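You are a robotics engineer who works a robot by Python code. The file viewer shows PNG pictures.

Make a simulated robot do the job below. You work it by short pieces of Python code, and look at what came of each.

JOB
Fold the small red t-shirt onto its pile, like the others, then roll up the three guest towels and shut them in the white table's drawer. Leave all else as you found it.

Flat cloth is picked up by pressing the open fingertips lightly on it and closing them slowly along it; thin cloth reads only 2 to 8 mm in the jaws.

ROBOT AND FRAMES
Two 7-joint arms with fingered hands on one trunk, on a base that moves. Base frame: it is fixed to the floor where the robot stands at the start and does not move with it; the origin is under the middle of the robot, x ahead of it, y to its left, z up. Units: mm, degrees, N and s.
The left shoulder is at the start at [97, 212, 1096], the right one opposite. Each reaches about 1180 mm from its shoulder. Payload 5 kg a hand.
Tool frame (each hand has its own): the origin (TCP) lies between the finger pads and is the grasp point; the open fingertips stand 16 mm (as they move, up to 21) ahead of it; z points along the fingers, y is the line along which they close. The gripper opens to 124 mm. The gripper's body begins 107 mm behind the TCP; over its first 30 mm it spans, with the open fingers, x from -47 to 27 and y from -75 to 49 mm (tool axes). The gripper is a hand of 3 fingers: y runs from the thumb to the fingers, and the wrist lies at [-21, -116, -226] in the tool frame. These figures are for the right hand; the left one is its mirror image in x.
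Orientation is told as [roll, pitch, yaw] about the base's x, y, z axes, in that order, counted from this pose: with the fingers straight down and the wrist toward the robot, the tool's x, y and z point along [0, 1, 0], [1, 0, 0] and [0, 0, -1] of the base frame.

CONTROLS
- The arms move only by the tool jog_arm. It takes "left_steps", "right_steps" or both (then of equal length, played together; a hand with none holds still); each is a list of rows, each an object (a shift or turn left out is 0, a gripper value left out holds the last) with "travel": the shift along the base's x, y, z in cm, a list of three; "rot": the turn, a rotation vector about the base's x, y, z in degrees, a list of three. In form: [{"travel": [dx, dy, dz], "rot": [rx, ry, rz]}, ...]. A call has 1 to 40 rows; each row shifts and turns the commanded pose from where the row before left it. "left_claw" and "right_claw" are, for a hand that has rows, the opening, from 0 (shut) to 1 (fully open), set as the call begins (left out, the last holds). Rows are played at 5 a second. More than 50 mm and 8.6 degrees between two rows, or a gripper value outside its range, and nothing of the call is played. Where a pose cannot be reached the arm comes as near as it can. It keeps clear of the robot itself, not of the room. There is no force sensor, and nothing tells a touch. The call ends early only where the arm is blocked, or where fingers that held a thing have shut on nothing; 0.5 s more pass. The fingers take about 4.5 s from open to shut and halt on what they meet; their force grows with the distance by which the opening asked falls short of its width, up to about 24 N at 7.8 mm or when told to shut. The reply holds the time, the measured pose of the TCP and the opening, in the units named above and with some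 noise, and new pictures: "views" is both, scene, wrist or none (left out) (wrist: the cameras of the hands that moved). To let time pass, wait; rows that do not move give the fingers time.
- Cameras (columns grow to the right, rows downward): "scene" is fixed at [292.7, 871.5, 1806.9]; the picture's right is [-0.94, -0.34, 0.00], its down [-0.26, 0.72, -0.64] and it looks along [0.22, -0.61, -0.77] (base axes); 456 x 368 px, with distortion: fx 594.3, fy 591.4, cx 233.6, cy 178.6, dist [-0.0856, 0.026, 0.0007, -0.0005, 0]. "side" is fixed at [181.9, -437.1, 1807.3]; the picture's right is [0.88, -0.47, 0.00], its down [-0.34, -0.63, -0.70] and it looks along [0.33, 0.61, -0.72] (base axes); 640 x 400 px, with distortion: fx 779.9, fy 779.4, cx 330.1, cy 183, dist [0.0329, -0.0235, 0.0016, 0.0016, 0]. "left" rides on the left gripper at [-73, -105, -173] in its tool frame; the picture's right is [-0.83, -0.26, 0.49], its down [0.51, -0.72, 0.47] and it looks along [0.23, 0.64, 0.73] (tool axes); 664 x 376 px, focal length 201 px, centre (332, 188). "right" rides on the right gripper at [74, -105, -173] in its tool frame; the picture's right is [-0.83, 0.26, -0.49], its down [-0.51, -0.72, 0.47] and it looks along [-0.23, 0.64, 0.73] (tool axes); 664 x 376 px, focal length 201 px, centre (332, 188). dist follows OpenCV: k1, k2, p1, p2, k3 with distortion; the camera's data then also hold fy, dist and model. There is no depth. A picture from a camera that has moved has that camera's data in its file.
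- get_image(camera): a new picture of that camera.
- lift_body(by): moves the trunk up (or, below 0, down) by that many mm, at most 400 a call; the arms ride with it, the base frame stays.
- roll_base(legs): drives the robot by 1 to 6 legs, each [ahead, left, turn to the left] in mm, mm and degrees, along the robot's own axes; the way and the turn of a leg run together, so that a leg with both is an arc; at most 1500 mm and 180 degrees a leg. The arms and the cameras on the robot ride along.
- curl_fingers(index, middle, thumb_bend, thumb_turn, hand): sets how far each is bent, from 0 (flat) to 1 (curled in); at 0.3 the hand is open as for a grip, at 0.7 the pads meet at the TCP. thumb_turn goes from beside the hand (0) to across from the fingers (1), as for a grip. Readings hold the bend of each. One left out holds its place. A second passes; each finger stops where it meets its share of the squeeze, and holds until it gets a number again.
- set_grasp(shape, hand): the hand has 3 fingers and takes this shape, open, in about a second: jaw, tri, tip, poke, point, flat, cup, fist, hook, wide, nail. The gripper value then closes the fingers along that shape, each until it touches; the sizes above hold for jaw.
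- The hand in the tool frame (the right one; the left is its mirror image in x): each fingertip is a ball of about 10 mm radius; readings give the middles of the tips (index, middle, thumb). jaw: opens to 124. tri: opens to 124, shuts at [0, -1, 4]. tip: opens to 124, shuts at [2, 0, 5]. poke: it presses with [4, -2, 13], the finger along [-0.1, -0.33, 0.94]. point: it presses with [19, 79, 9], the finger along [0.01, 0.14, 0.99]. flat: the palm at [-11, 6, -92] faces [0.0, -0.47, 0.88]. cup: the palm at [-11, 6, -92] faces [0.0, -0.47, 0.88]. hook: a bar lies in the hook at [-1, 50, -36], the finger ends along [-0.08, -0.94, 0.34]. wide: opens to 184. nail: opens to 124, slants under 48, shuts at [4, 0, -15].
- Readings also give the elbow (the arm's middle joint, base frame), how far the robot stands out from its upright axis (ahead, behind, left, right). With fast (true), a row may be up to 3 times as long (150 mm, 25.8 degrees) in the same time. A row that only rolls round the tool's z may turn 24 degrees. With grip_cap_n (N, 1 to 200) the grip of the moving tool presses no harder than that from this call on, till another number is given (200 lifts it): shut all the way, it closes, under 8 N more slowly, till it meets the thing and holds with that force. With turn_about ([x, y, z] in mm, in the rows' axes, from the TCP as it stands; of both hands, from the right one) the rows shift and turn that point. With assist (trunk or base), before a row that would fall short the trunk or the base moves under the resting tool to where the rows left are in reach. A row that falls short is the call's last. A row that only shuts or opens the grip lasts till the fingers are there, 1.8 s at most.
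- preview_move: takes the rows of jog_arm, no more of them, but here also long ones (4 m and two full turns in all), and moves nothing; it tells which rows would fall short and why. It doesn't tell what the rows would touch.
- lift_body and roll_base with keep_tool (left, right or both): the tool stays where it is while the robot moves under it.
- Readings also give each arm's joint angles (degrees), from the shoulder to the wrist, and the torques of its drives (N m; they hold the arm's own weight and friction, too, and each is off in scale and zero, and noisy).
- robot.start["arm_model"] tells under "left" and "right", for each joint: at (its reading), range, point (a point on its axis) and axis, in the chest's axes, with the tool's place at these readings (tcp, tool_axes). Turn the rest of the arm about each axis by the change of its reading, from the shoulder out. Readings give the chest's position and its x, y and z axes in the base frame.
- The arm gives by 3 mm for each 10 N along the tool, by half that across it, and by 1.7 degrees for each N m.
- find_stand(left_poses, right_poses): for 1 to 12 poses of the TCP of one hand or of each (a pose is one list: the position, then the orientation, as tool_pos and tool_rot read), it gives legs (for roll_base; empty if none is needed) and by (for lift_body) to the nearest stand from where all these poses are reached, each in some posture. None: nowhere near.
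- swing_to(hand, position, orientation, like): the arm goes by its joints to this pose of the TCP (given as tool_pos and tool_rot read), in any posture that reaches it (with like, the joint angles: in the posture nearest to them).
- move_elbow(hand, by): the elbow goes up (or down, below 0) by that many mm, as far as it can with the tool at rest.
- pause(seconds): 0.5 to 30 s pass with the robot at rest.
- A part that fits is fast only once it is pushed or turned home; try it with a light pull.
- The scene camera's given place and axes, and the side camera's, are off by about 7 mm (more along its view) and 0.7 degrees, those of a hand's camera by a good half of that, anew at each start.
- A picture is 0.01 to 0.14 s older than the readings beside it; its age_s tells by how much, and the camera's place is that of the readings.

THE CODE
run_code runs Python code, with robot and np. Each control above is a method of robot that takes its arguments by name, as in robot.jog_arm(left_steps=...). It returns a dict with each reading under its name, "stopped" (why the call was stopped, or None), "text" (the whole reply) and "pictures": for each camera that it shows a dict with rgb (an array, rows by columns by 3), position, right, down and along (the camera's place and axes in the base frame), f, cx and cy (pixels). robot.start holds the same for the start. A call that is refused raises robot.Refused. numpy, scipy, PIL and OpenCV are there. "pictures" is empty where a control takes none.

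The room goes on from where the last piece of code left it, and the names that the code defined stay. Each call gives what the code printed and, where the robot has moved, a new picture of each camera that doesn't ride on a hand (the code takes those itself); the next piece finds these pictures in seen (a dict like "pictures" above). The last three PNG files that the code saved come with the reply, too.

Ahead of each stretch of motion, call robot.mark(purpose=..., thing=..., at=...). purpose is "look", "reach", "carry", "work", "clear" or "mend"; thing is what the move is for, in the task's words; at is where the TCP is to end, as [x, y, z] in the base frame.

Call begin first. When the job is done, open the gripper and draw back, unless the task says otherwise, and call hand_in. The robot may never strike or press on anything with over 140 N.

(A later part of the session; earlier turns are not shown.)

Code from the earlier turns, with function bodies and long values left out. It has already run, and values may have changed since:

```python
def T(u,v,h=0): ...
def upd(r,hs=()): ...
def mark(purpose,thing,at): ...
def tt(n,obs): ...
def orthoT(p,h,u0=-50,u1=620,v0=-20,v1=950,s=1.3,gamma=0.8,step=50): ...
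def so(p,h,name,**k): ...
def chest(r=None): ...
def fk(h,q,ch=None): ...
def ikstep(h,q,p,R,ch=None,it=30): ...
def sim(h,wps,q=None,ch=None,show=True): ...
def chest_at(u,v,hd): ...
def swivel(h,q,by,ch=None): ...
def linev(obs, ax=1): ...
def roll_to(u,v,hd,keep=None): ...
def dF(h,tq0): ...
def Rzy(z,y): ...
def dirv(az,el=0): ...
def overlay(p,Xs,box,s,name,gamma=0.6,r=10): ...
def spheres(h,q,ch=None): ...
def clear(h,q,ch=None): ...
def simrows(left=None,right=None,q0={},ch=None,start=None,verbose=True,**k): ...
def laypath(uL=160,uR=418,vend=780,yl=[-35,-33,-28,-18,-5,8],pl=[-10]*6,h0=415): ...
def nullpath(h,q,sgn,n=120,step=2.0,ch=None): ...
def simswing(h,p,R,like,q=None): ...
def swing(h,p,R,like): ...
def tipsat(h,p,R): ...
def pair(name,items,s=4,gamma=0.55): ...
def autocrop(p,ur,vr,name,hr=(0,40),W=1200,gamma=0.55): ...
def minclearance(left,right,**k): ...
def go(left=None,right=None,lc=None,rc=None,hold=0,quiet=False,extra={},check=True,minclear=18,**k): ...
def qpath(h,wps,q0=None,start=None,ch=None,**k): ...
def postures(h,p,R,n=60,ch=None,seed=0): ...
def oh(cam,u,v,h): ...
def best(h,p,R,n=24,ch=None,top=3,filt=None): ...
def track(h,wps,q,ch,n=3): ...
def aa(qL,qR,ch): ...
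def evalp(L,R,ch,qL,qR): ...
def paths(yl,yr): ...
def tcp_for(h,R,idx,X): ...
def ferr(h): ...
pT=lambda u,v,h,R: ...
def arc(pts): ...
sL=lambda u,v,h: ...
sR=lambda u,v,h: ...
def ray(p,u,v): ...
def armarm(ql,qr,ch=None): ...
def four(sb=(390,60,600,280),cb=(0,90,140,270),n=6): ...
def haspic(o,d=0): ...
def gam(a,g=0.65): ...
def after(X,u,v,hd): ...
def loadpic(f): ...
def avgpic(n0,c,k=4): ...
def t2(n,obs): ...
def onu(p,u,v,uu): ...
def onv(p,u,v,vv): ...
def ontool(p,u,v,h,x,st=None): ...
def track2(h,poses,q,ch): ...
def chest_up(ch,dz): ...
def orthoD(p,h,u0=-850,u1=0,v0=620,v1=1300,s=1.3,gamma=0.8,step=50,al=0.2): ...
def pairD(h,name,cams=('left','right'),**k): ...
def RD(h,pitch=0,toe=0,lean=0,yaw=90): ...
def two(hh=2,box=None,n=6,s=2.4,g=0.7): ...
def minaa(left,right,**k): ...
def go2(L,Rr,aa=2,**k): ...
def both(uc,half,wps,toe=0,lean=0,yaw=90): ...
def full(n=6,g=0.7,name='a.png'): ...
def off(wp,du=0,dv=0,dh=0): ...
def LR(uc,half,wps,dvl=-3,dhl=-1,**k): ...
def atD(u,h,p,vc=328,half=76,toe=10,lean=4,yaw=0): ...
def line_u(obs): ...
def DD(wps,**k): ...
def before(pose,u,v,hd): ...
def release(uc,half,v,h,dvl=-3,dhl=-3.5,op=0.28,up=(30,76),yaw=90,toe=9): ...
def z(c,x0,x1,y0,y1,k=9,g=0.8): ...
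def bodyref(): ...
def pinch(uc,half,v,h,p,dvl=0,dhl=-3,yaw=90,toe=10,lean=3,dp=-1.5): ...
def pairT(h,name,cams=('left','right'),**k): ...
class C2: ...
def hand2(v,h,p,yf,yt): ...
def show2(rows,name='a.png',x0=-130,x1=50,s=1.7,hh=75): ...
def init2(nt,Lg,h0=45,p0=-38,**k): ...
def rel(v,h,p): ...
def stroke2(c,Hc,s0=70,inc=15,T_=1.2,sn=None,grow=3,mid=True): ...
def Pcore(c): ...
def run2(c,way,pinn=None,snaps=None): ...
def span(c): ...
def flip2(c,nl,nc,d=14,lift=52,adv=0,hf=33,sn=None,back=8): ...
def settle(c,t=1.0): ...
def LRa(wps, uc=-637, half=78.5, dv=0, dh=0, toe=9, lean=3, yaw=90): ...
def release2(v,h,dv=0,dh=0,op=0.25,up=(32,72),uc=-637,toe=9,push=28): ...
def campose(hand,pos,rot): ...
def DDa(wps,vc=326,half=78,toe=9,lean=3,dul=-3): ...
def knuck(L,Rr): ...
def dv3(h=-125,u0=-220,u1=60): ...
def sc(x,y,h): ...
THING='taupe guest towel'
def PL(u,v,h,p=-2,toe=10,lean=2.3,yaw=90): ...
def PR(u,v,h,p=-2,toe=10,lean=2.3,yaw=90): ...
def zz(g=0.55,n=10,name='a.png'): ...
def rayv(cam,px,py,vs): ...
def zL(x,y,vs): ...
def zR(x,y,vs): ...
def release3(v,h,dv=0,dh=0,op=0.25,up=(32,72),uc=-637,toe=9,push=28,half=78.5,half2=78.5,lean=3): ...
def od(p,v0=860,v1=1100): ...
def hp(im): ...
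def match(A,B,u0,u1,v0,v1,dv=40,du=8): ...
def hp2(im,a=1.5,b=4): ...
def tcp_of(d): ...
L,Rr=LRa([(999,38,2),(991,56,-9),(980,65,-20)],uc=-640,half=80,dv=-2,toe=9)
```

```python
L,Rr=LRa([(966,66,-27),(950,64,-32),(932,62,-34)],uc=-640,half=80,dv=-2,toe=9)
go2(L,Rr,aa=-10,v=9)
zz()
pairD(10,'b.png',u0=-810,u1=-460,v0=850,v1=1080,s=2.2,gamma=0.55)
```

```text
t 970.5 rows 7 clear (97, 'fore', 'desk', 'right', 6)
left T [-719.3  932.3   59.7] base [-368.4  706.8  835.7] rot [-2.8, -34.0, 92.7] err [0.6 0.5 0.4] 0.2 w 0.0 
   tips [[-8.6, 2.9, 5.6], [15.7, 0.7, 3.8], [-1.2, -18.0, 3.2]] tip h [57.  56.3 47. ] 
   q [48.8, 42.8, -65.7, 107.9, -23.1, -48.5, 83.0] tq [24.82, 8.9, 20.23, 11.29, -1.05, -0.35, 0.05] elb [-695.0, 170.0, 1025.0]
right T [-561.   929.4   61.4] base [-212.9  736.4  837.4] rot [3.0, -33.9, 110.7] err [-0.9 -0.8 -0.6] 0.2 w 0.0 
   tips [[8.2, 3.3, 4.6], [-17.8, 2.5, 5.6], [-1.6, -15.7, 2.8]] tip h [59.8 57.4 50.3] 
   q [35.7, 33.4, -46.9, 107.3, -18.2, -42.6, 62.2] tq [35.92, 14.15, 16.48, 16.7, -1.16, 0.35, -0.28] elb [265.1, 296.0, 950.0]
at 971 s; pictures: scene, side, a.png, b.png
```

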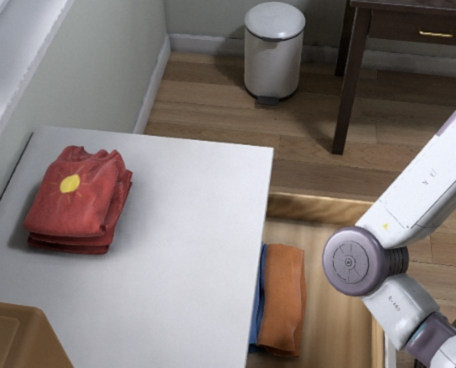

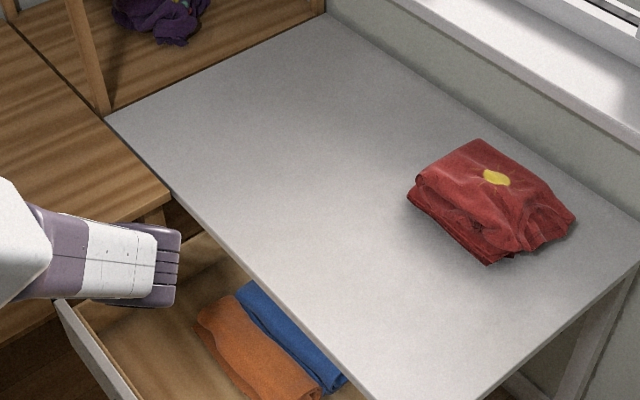

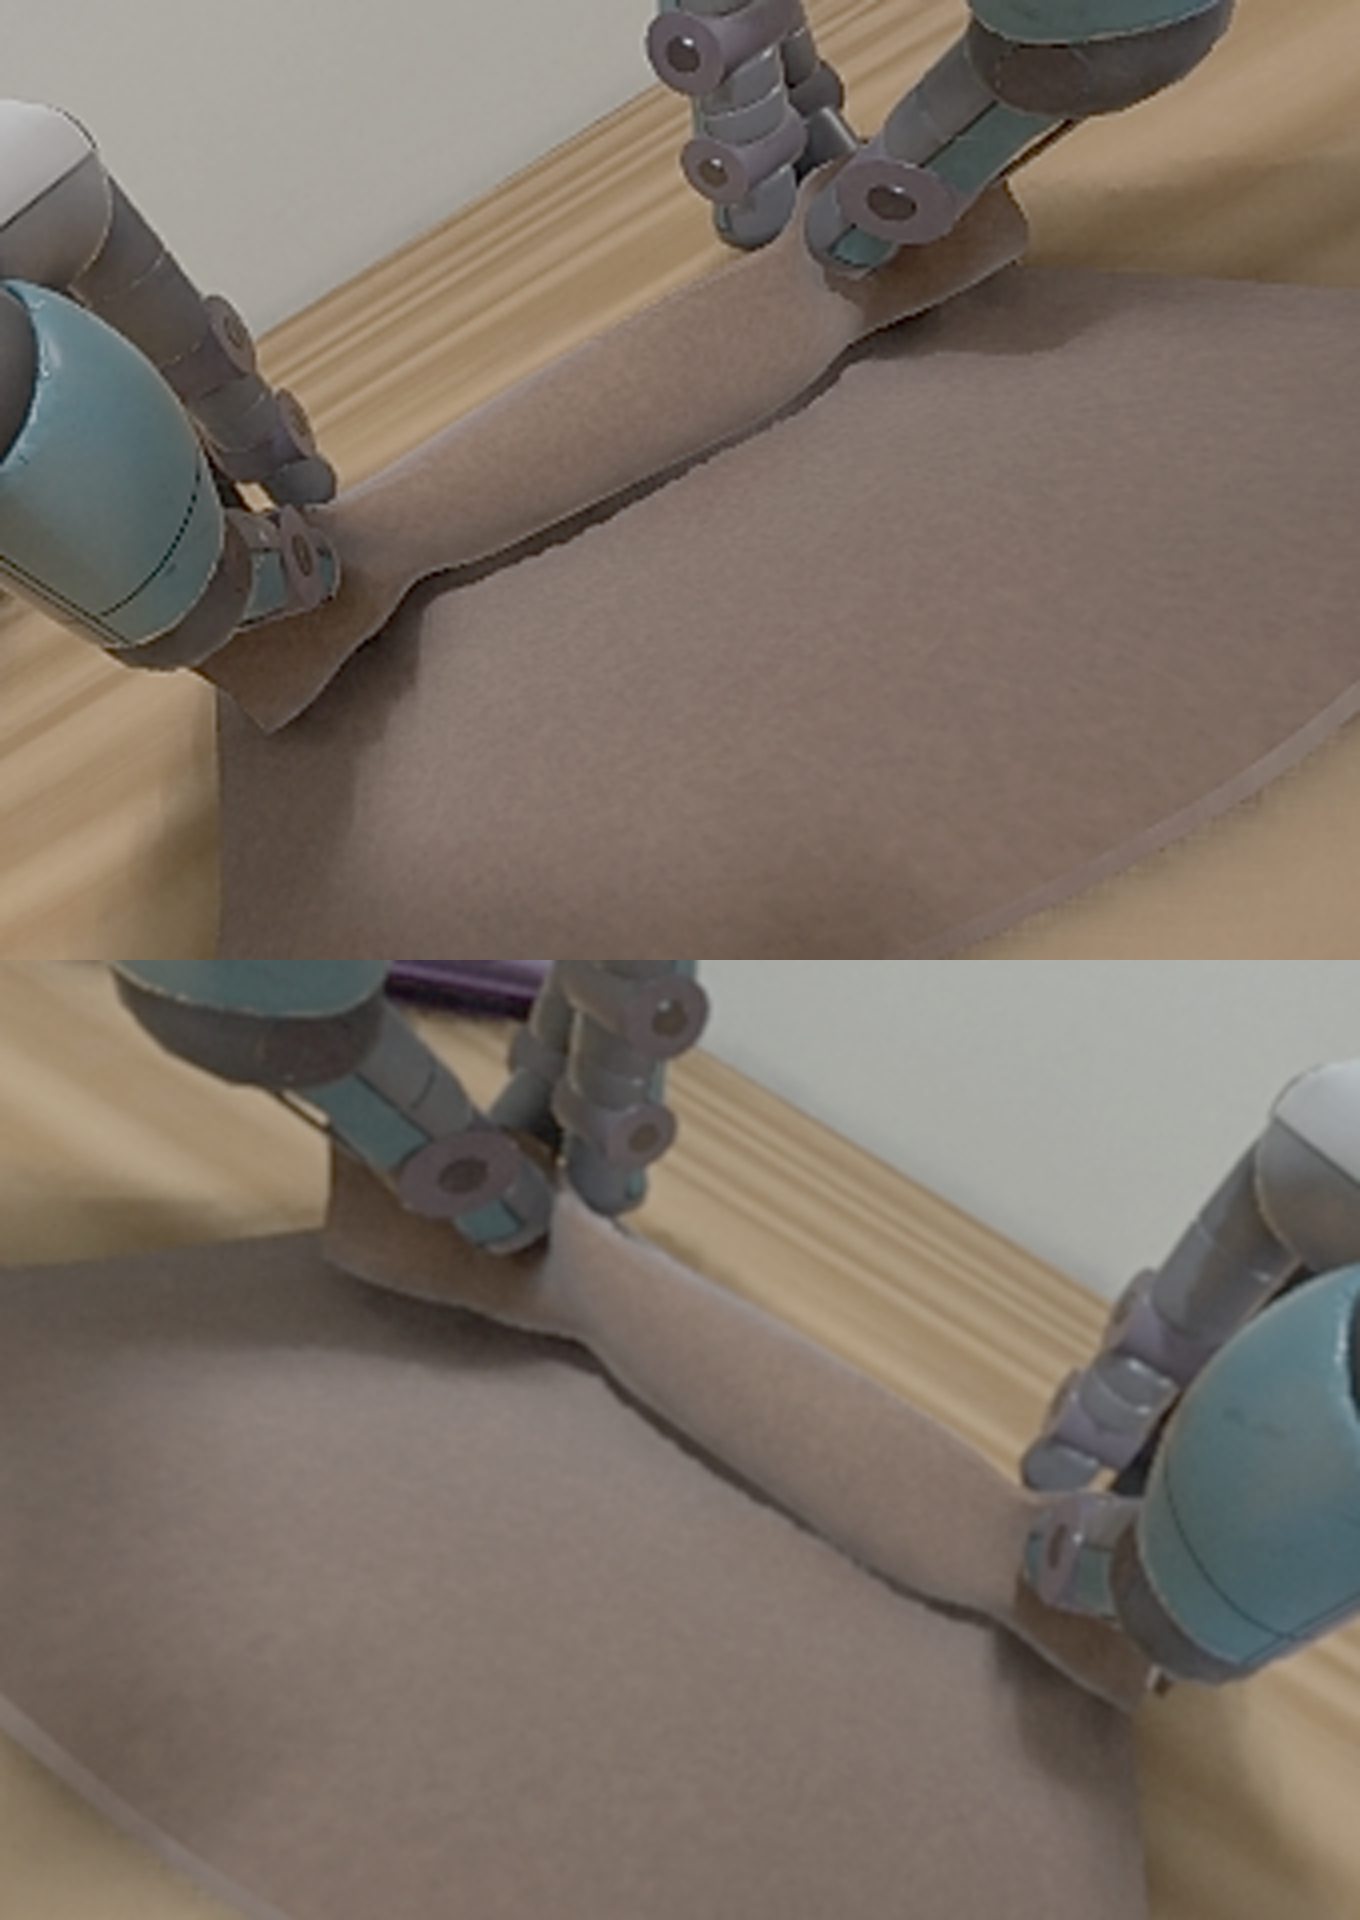

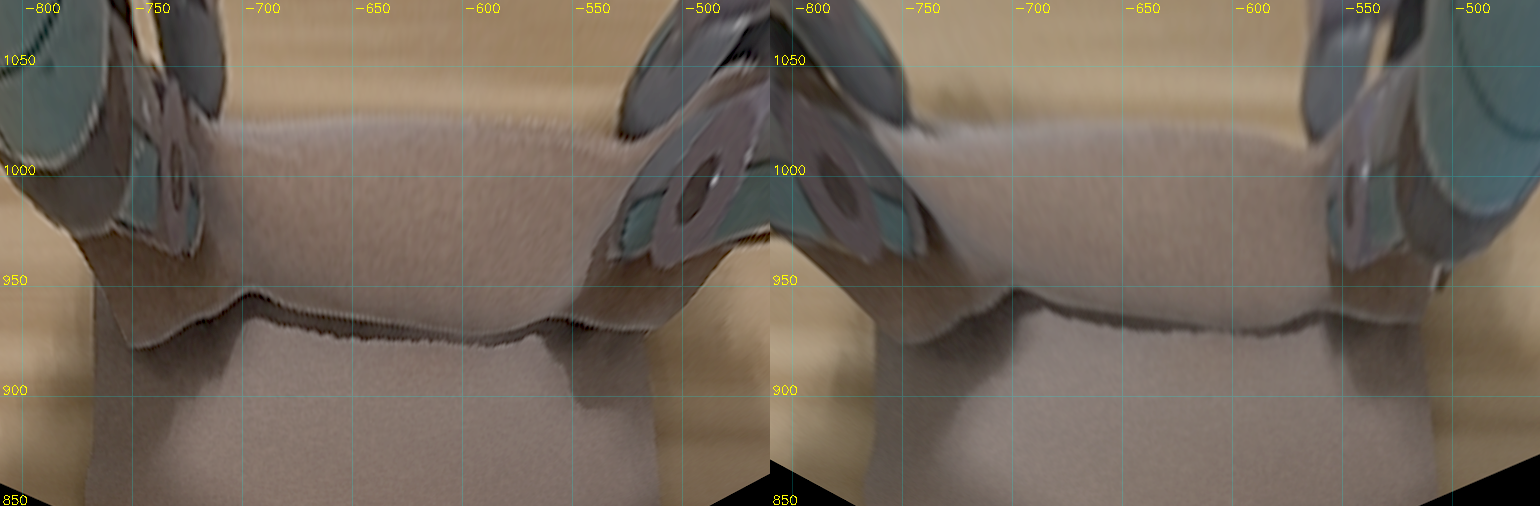

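```python
L,Rr=LRa([(918,57.5,-34),(903,51,-33),(889,44,-32)],uc=-640,half=80,dv=-2,toe=9)
go2(L,Rr,aa=-10,v=9)
zz()
pairD(10,'b.png',u0=-810,u1=-460,v0=770,v1=1020,s=2.2,gamma=0.55)
```

```text
t 972.4 rows 7 clear (96, 'hand', 'desk', 'left', 6)
left T [-719.5  889.1   41.2] base [-359.7  664.5  817.2] rot [-3.2, -31.9, 93.0] err [ 0.5  0.2 -0.1] 0.2 w 0.0 
   tips [[-8.6, 2.9, 5.6], [15.7, 0.7, 3.8], [-1.2, -18.0, 3.2]] tip h [38.4 37.6 29. ] 
   q [45.6, 44.3, -66.4, 111.5, -24.2, -50.8, 83.8] tq [22.51, 10.0, 17.48, 12.45, -0.82, -0.18, -0.03] elb [-700.1, 147.0, 1021.0]
right T [-561.8  886.7   43.3] base [-204.9  694.5  819.3] rot [3.2, -32.1, 110.4] err [-1.7 -0.6 -0.7] 0.4 w 0.0 
   tips [[7.0, 2.8, 4.7], [-17.8, 2.5, 5.6], [-1.6, -15.7, 2.8]] tip h [41.1 39.1 32.5] 
   q [31.8, 34.8, -47.4, 110.9, -20.0, -44.6, 63.4] tq [30.21, 15.64, 15.2, 17.58, -0.82, 0.26, -0.36] elb [280.0, 270.0, 946.0]
at 972 s; pictures: scene, side, a.png, b.png
```

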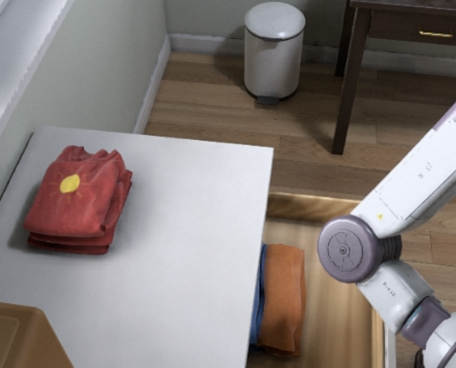

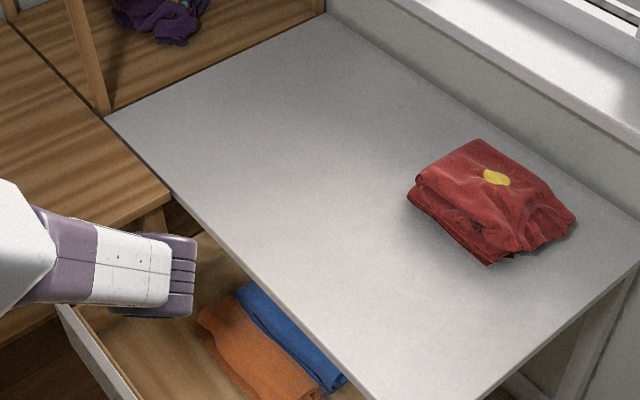

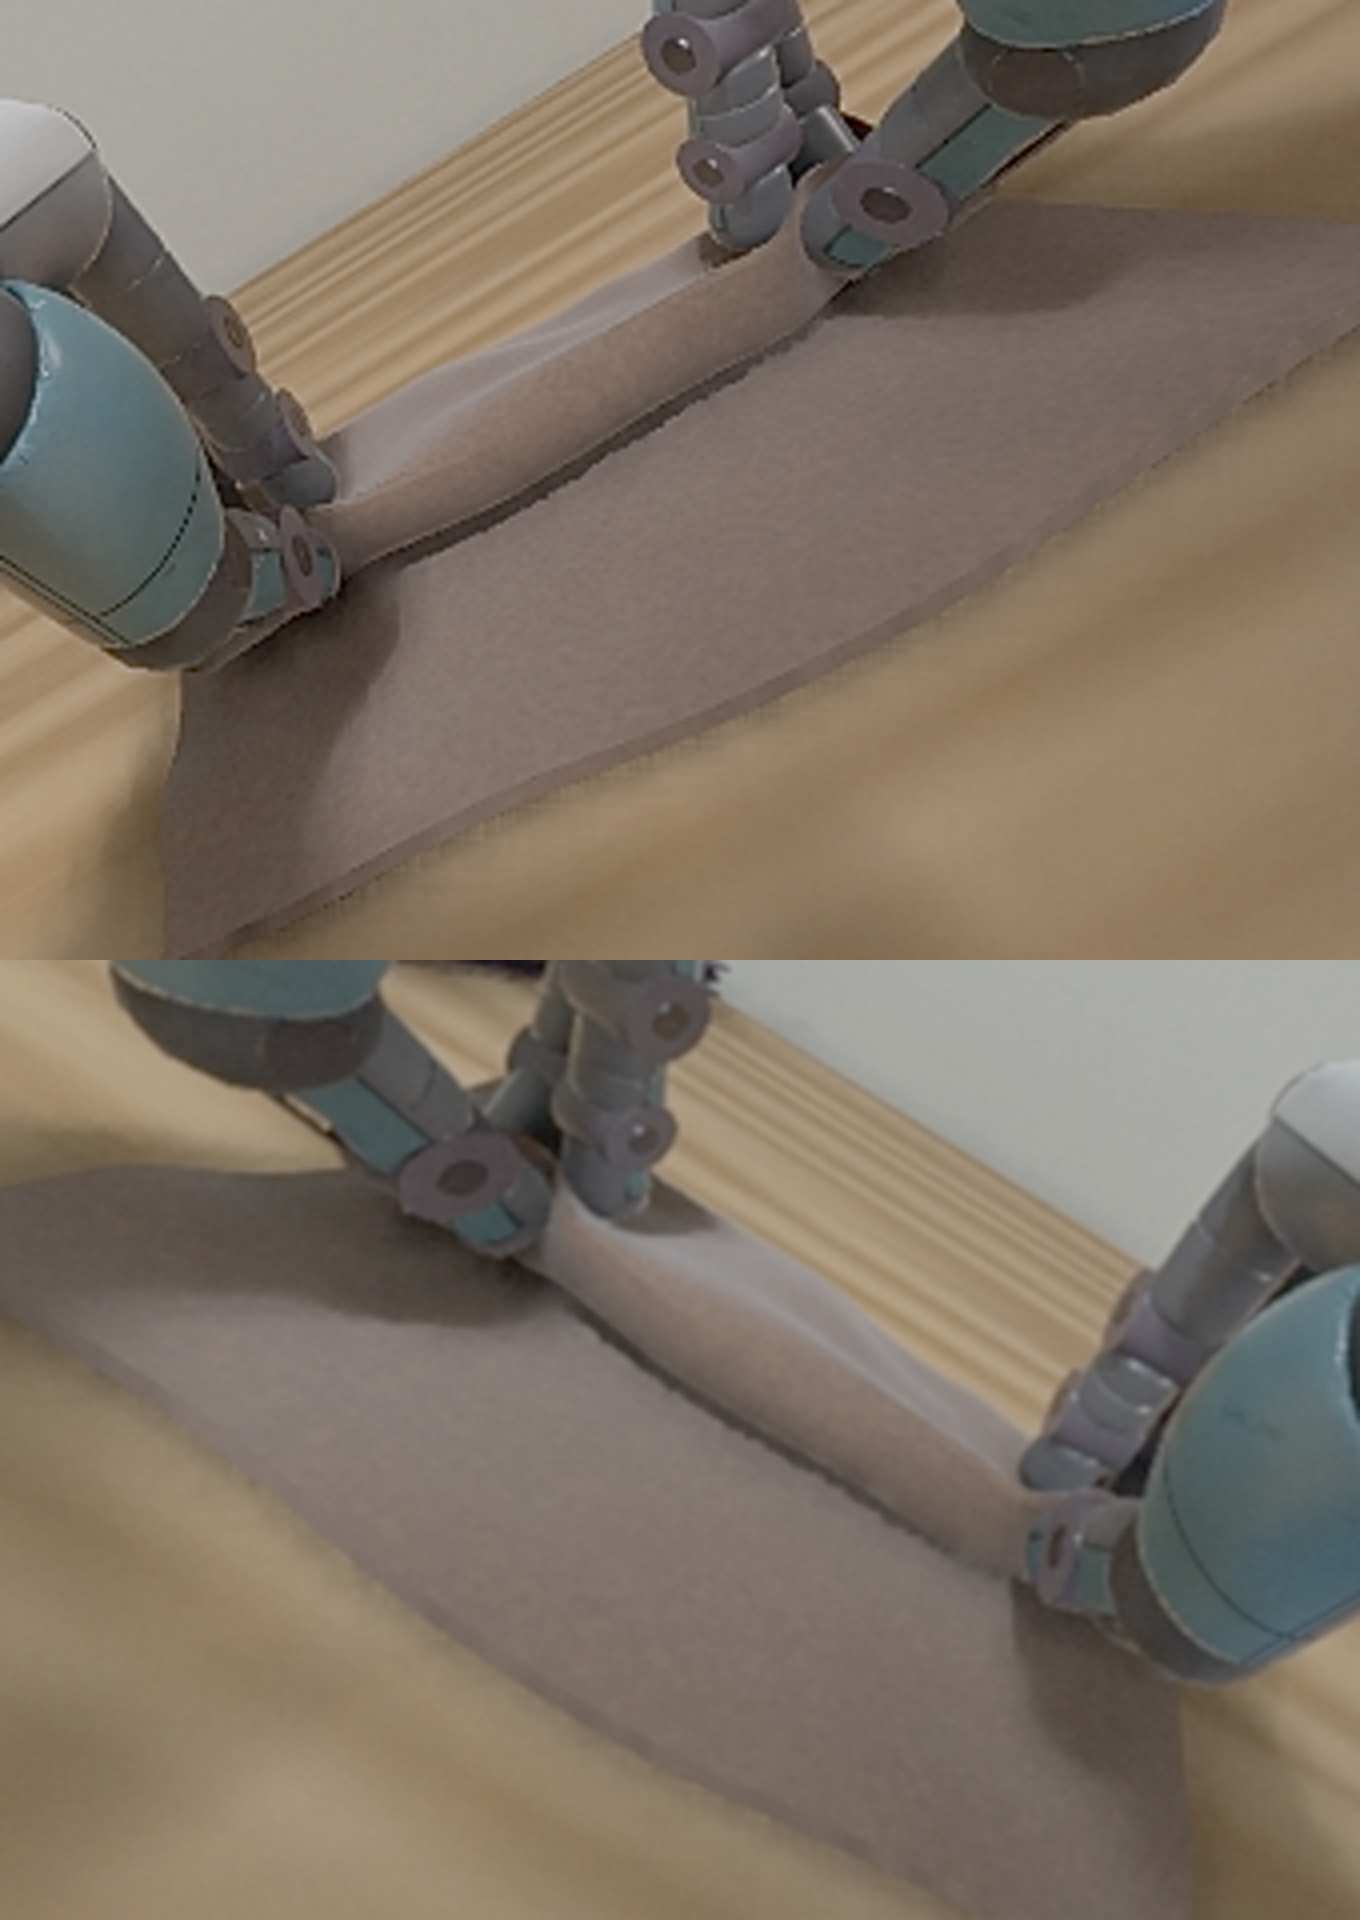

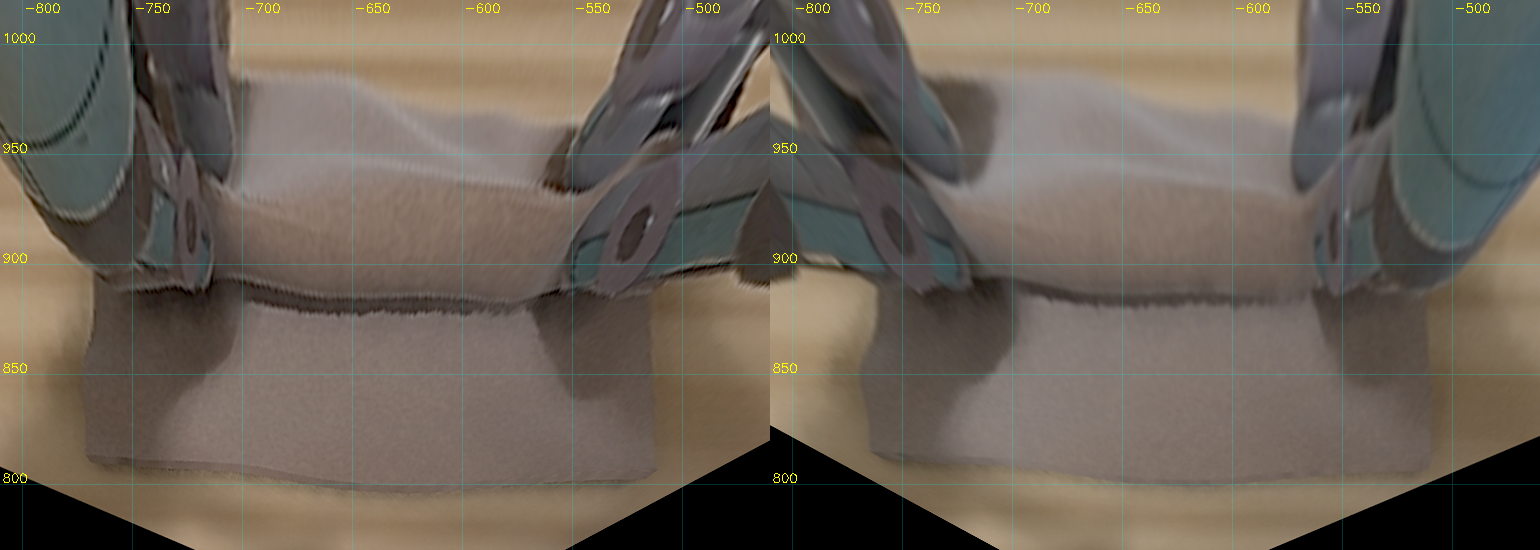

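```python
release3(889,42.5,dv=-2,op=0.27,push=29,uc=-640,toe=9,up=(25,76),half=80,half2=79)
zz()
pairD(20,'b.png',u0=-810,u1=-460,v0=770,v1=1000,s=2.2,gamma=0.55)
```

```text
t 975.9 rows 6 clear (98, 'hand', 'desk', 'left', 0)
left T [-718.7  884.8   74.2] base [-358.1  660.4  850.2] rot [-3.1, 6.8, 92.3] err [ 0.3 -0.1  0.9] 0.2 w 35.0 
   tips [[-8.1, 26.1, 4.9], [15.4, 26.4, 4.2], [-0.2, -28.6, 3.4]] tip h [66.7 66.1 74.2] 
   q [66.7, 41.6, -69.7, 106.9, 37.1, -70.4, 56.7] tq [29.44, 5.05, 22.09, 9.45, -0.4, 0.81, 0.12] elb [-702.0, 258.8, 1098.9]
right T [-562.1  882.8   75.4] base [-204.4  690.6  851.4] rot [3.1, 6.9, 111.4] err [-0.9 -1.  -0.6] 0.1 w 33.5 
   tips [[8.3, 25.2, 4.8], [-15.7, 25.4, 5.6], [-0.1, -27.3, 3.7]] tip h [68.1 66.  75. ] 
   q [54.0, 32.9, -51.9, 105.9, 31.3, -78.4, 43.7] tq [46.65, 9.06, 18.52, 14.56, -0.54, 0.72, -0.27] elb [239.1, 405.1, 1015.1]
at 976 s; pictures: scene, side, a.png, b.png
```

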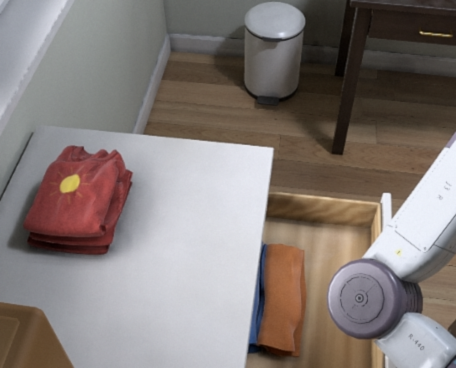

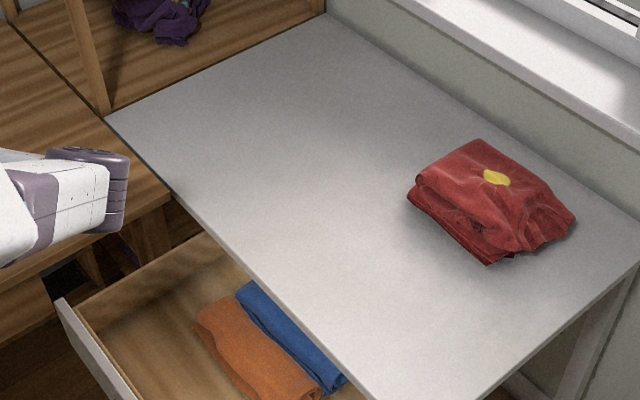

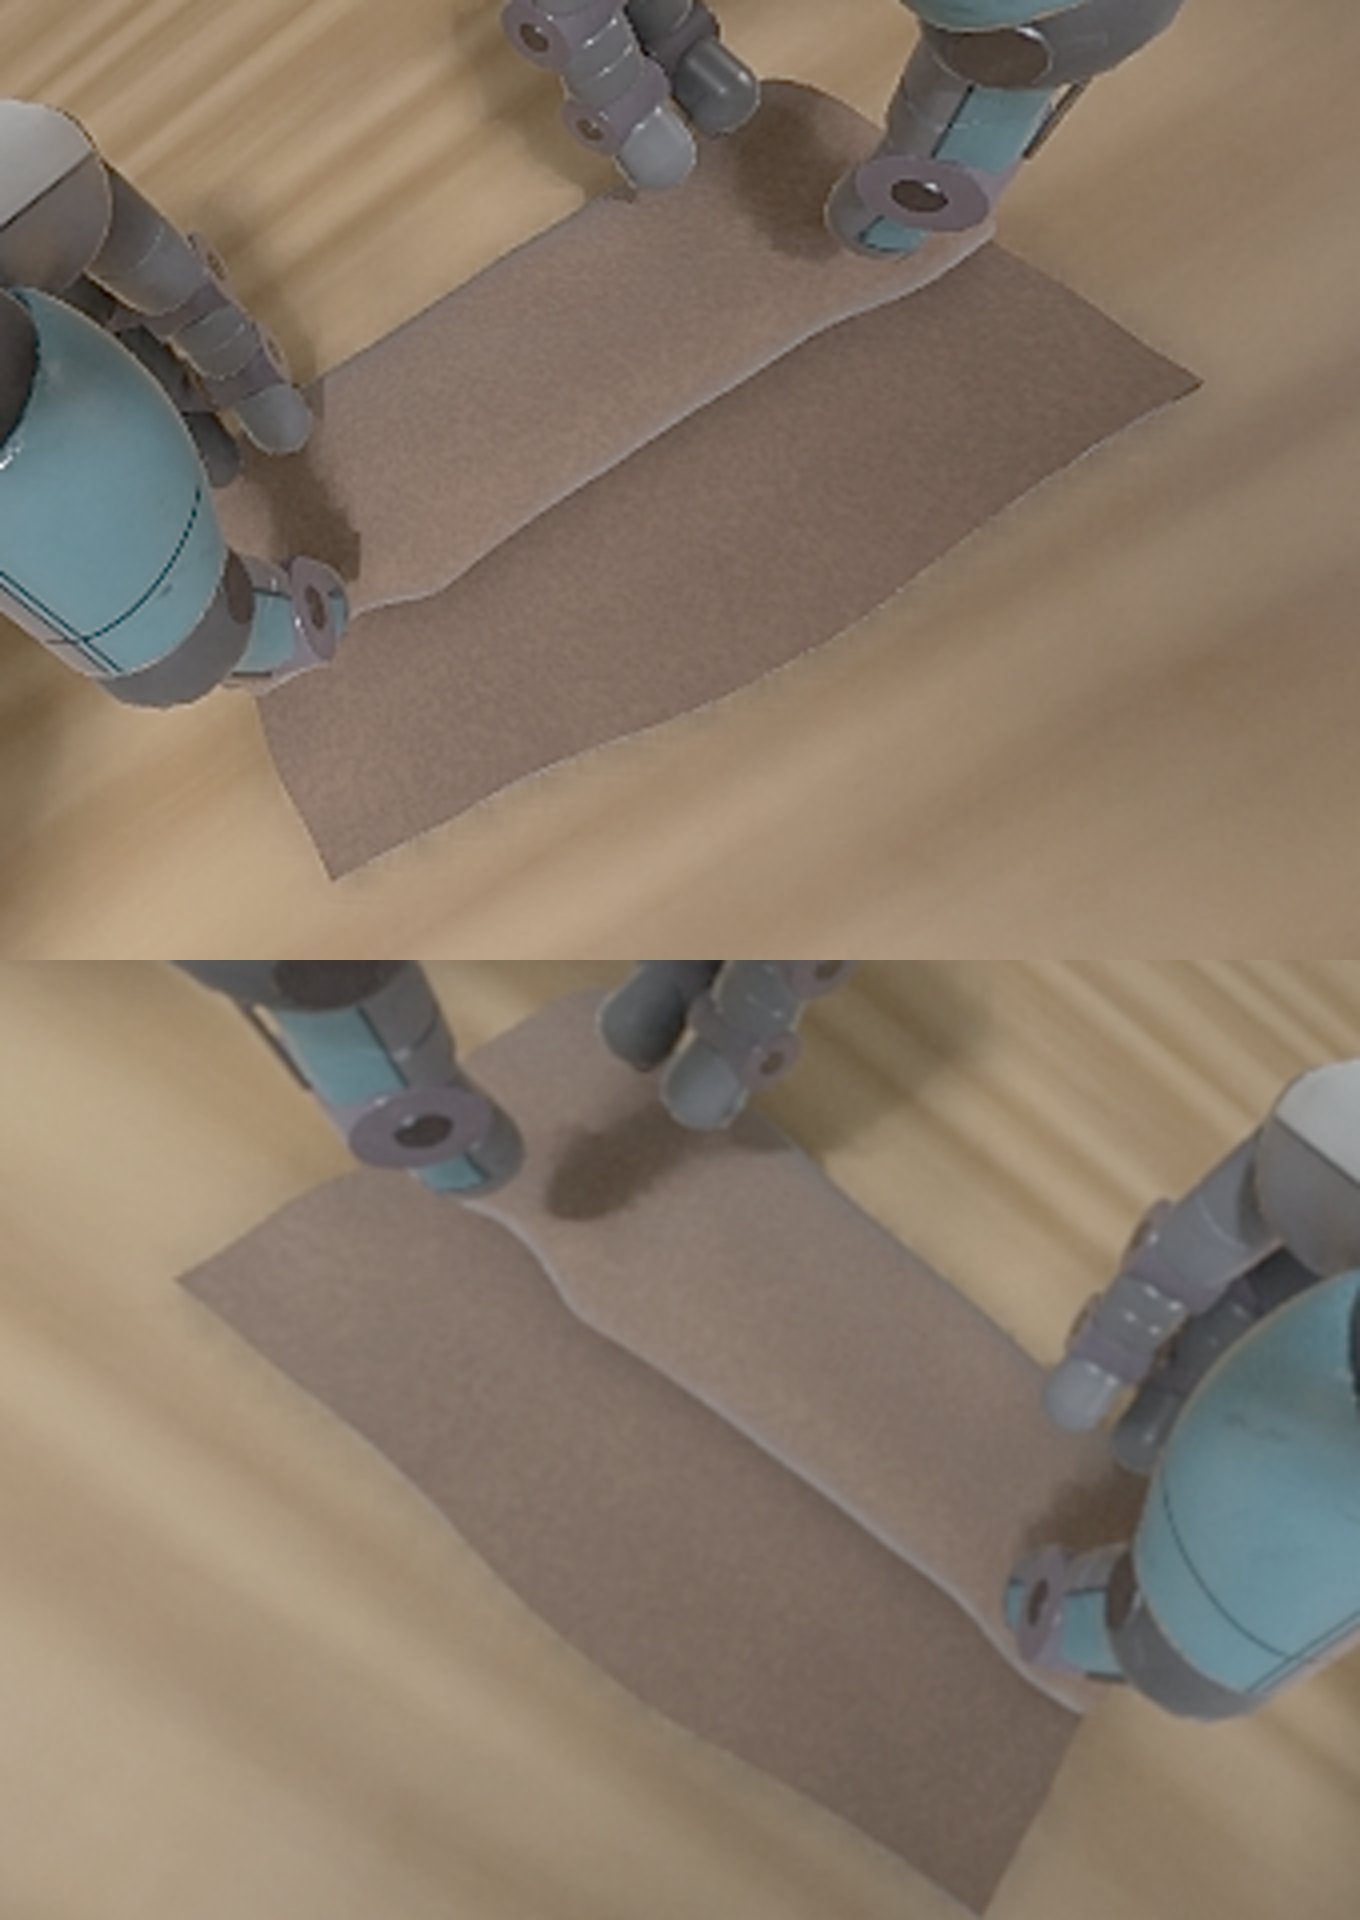

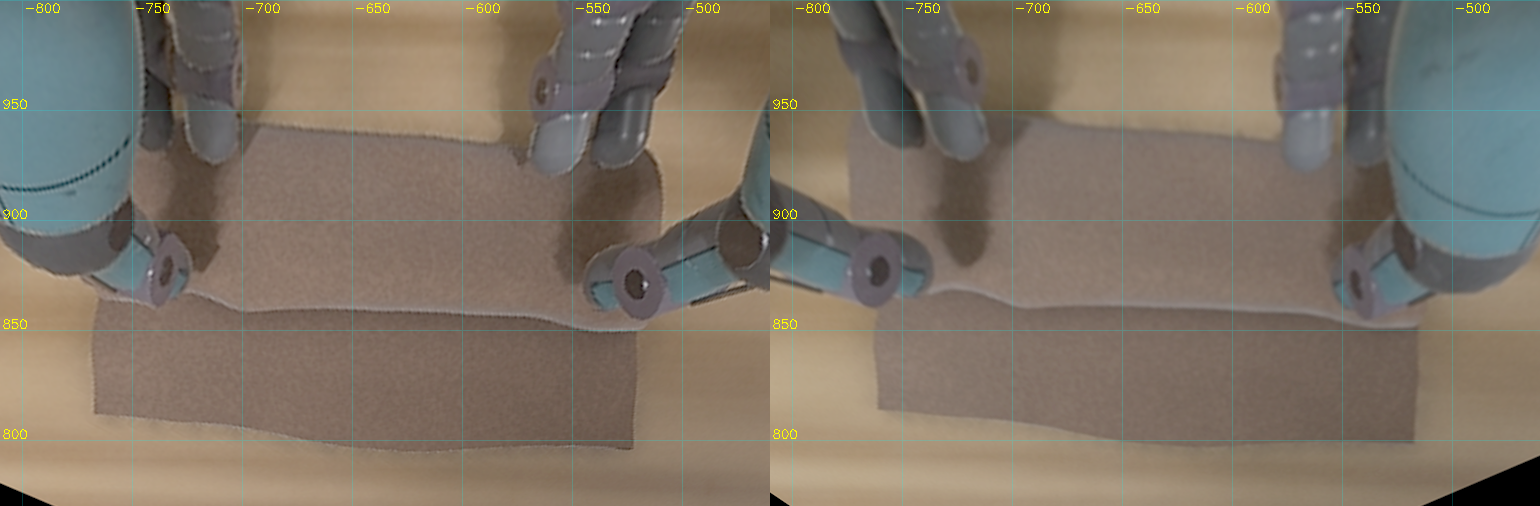

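```python
L,Rr=LRa([(912,62,9),(925,43,11),(926.5,25.5,11)],uc=-640,half=79,toe=10,yaw=87)
mark('reach',THING,Rr[-1][0])
go2(L,Rr,aa=-10,v=12,lc=0.3,rc=0.3)
zz(name='a.png',n=6)
pairD(14,'b.png',u0=-810,u1=-460,v0=780,v1=1000,s=2.2,gamma=0.55)
```

```text
t 977.9 rows 8 clear (68, 'hand', 'desk', 'left', 7)
left T [-718.7  929.9   24.1] base [-367.3  704.6  800.1] rot [-3.0, 11.0, 88.8] err [ 0.3 -0.6  1.3] 0.0 w 38.1 
   tips [[-7.8, 28.2, 4.6], [16.3, 27.7, 4.8], [0.1, -30.4, 2.6]] tip h [14.6 13.3 27.3] 
   q [68.2, 36.7, -71.5, 93.3, 43.4, -65.0, 46.4] tq [31.02, 4.31, 20.01, 7.34, -0.12, 0.67, 0.06] elb [-673.9, 289.1, 1092.2]
right T [-562.9  921.9   26.7] base [-213.2  728.7  802.7] rot [3.2, 11.0, 108.8] err [-1.7 -0.8  1.2] 0.2 w 37.5 
   tips [[8.1, 27.9, 4.7], [-15.1, 28.1, 4.6], [0.0, -29.5, 3.3]] tip h [17.2 16.  29.1] 
   q [55.7, 28.5, -52.9, 93.9, 32.6, -75.8, 41.6] tq [45.11, 9.35, 14.72, 12.15, -0.4, 0.44, -0.36] elb [202.9, 419.0, 1011.1]
at 978 s; pictures: scene, side, a.png, b.png
```

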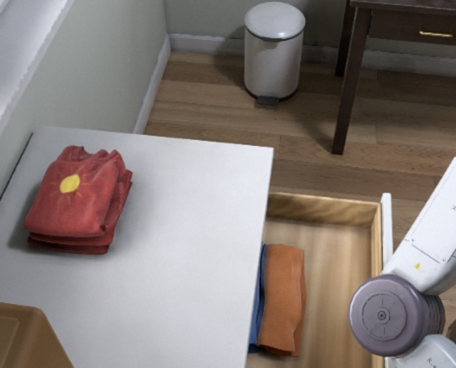

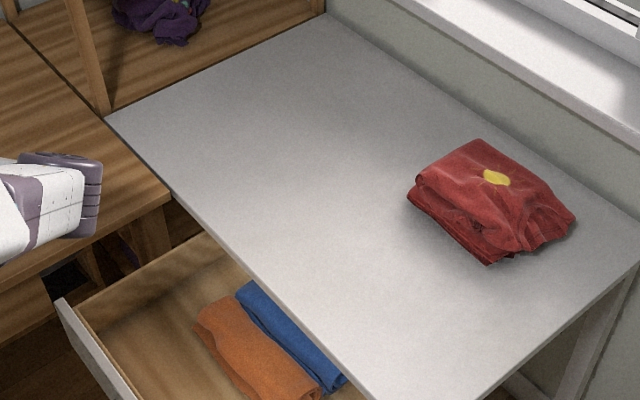

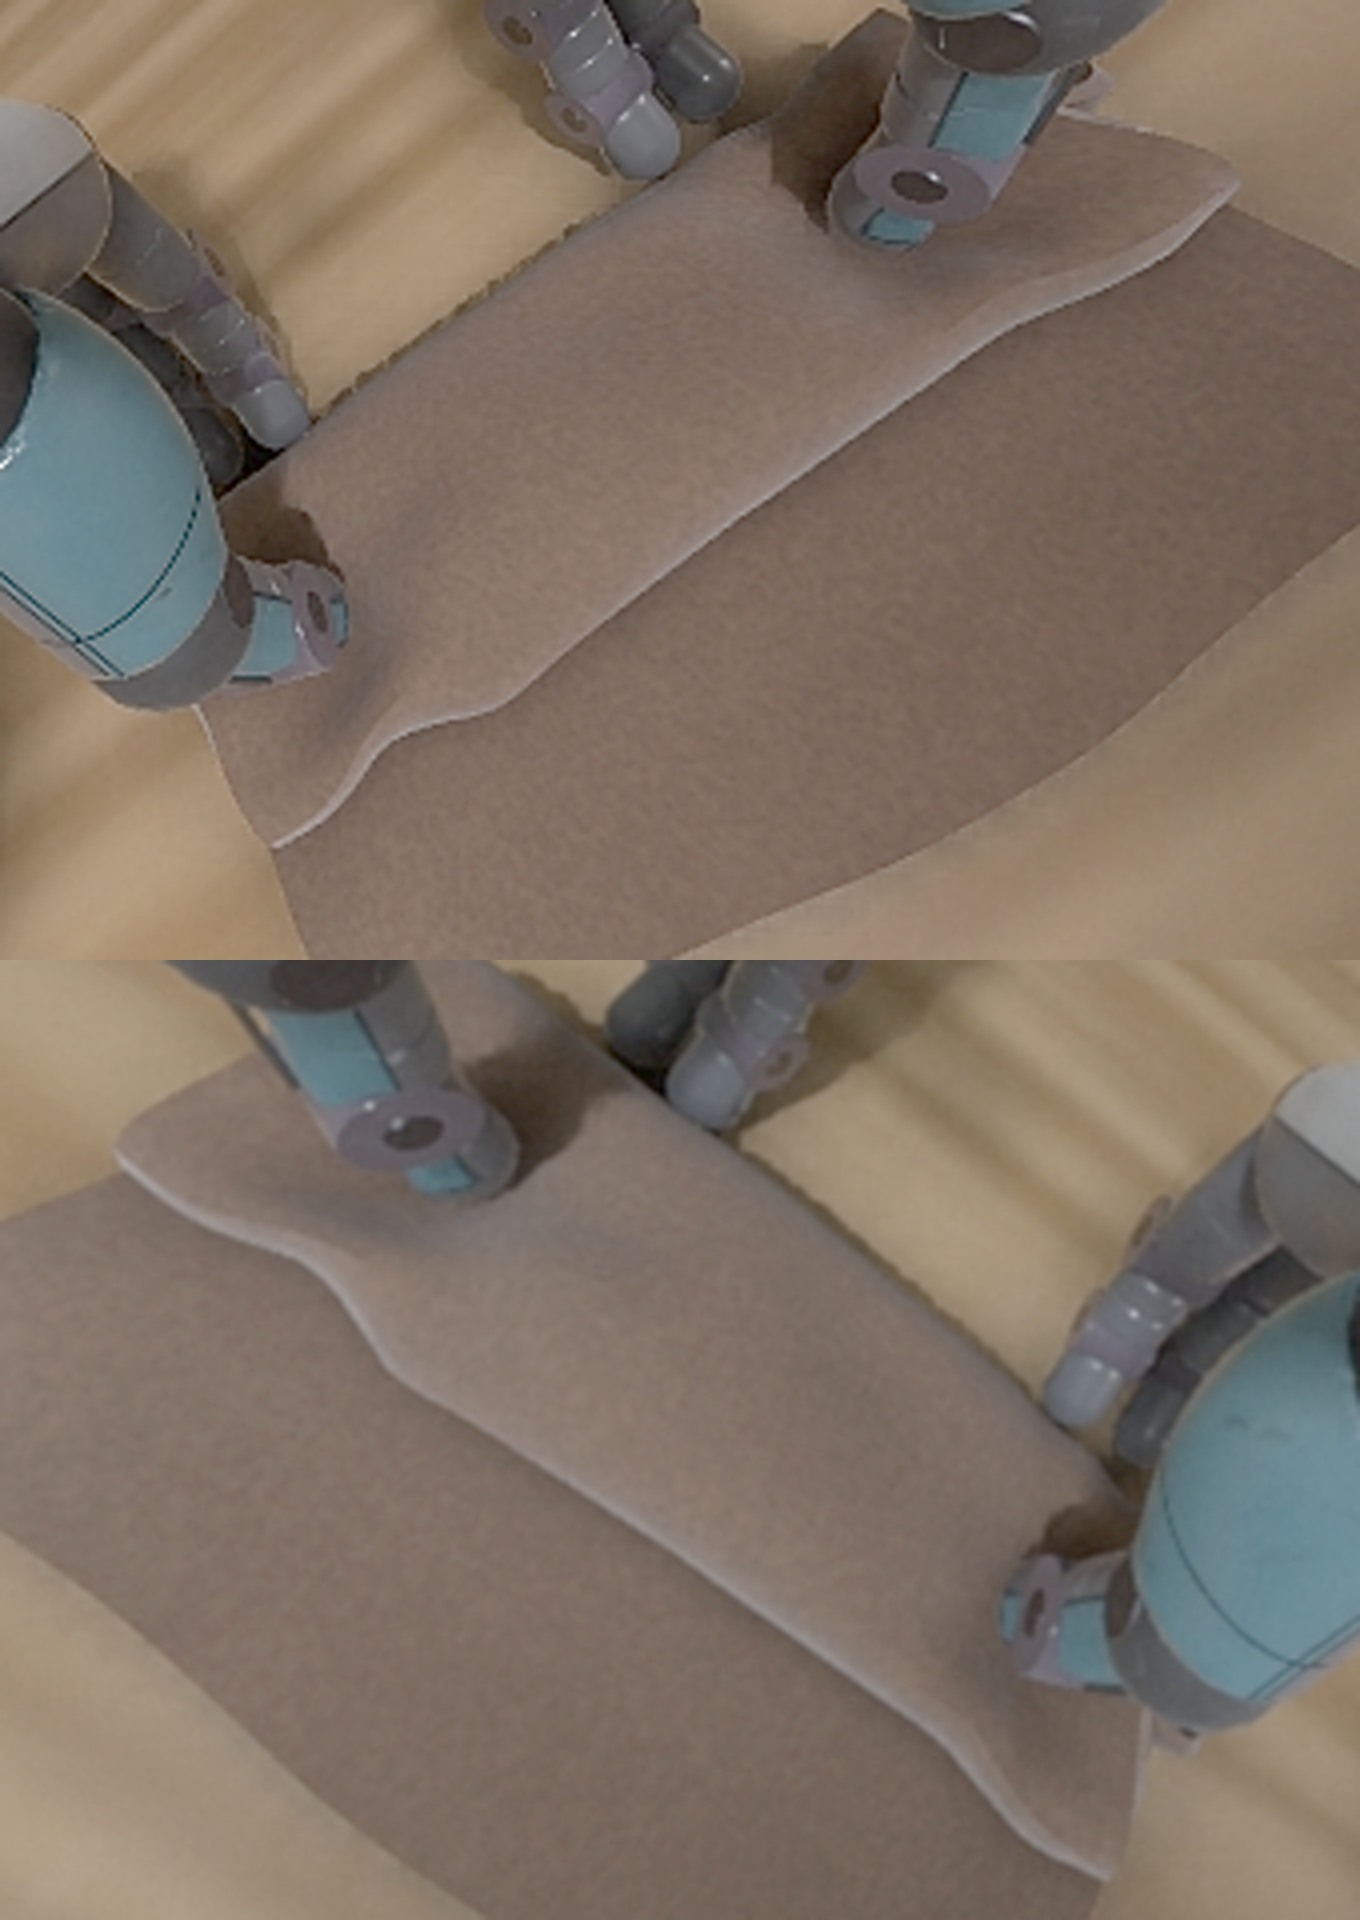

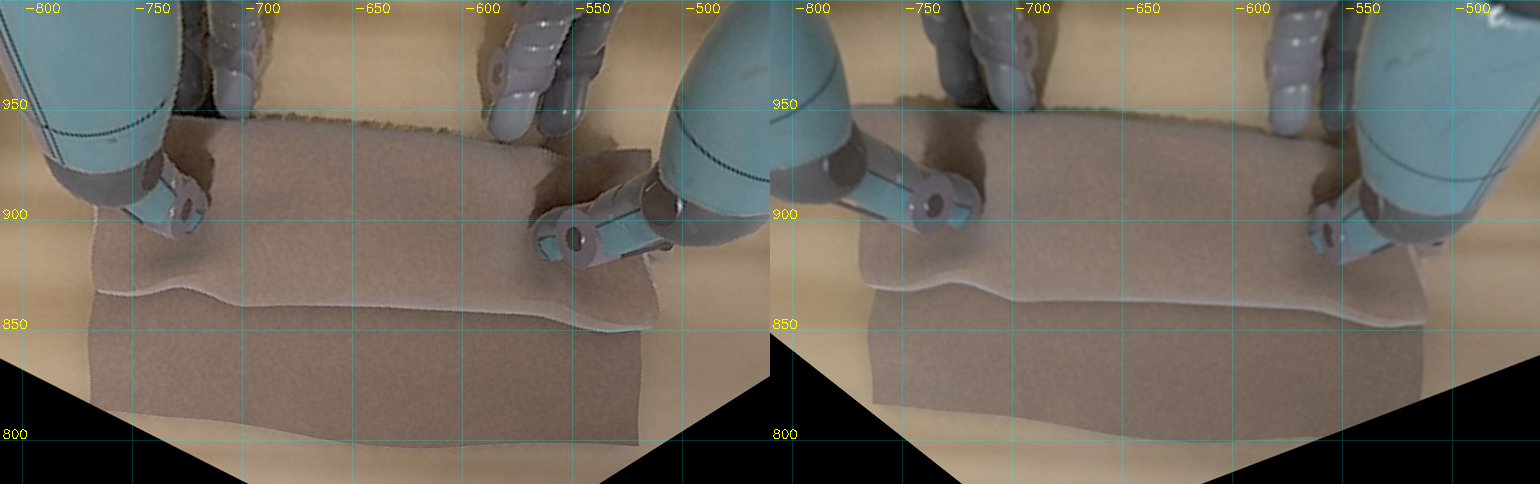

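```python
pinch(-640,79,926.5,25.5,11,dvl=0,dhl=-2.7,yaw=87,dp=-4)
L,Rr=LRa([(917,40,5),(906,70,3),(888,118,1)],uc=-640,half=78.5,toe=9,yaw=88)
mark('carry',THING,T(-160,248,-60))
go2(L,Rr,aa=-10,v=13)
zz()
pairD(10,'b.png',u0=-810,u1=-460,v0=780,v1=1040,s=2.2,gamma=0.55)
```

```text
t 980.0 rows 8 clear (69, 'hand', 'desk', 'left', 0)
left T [-718.4  921.6   26. ] base [-365.3  696.5  802. ] rot [-3.0, 7.1, 88.9] err [ 0.7 -0.9  3.5] 0.1 w 3.4 
   tips [[-12.4, -1.4, 4.8], [15.0, 4.2, 3.3], [-1.3, -24.3, 3.9]] tip h [22.1 21.4 25.2] 
   q [66.4, 38.4, -71.1, 96.9, 38.6, -63.0, 49.4] tq [28.1, 5.1, 17.41, 6.42, -0.1, 0.27, -0.01] elb [-682.8, 273.0, 1086.9]
right T [-563.2  913.9   28.8] base [-211.8  720.8  804.8] rot [3.1, 7.0, 108.8] err [-1.9 -0.9  3.6] 0.1 w 4.3 
   tips [[9.5, 0.5, 3.9], [-15.3, 2.6, 4.2], [0.9, -23.3, 2.4]] tip h [25.4 23.5 29.3] 
   q [53.7, 29.9, -52.8, 97.5, 28.8, -73.7, 43.6] tq [39.2, 11.44, 13.69, 11.11, -0.43, 0.12, -0.36] elb [216.2, 406.1, 1004.0]
t 983.1 rows 10 clear (76, 'hand', 'desk', 'left', 0)
left T [-717.8  890.7  116.2] base [-358.4  666.4  892.2] rot [-3.2, 0.9, 91.1] err [0.6 0.1 0.9] 0.3 w 0.0 
   tips [[-7.1, 0.9, 4.3], [14.3, 3.0, 4.3], [0.4, -20.8, 4.1]] tip h [112.3 111.1 112.4] 
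   q [67.2, 43.5, -68.1, 111.5, 33.9, -69.7, 57.6] tq [30.26, 6.11, 22.31, 7.34, -0.59, 0.41, 0.06] elb [-714.0, 250.9, 1109.1]
right T [-562.5  885.6  117.7] base [-205.3  693.3  893.7] rot [2.9, 1.2, 108.5] err [-1.   0.2 -0.3] 0.4 w 0.0 
   tips [[11.0, 1.1, 4.1], [-16.1, 1.9, 4.0], [1.5, -20.6, 2.7]] tip h [114.1 112.9 115.5] 
   q [54.0, 33.9, -50.6, 111.2, 26.6, -79.8, 48.1] tq [46.31, 11.54, 18.88, 12.84, -0.83, 0.58, -0.3] elb [246.0, 404.0, 1018.8]
at 983 s; pictures: scene, side, a.png, b.png
```

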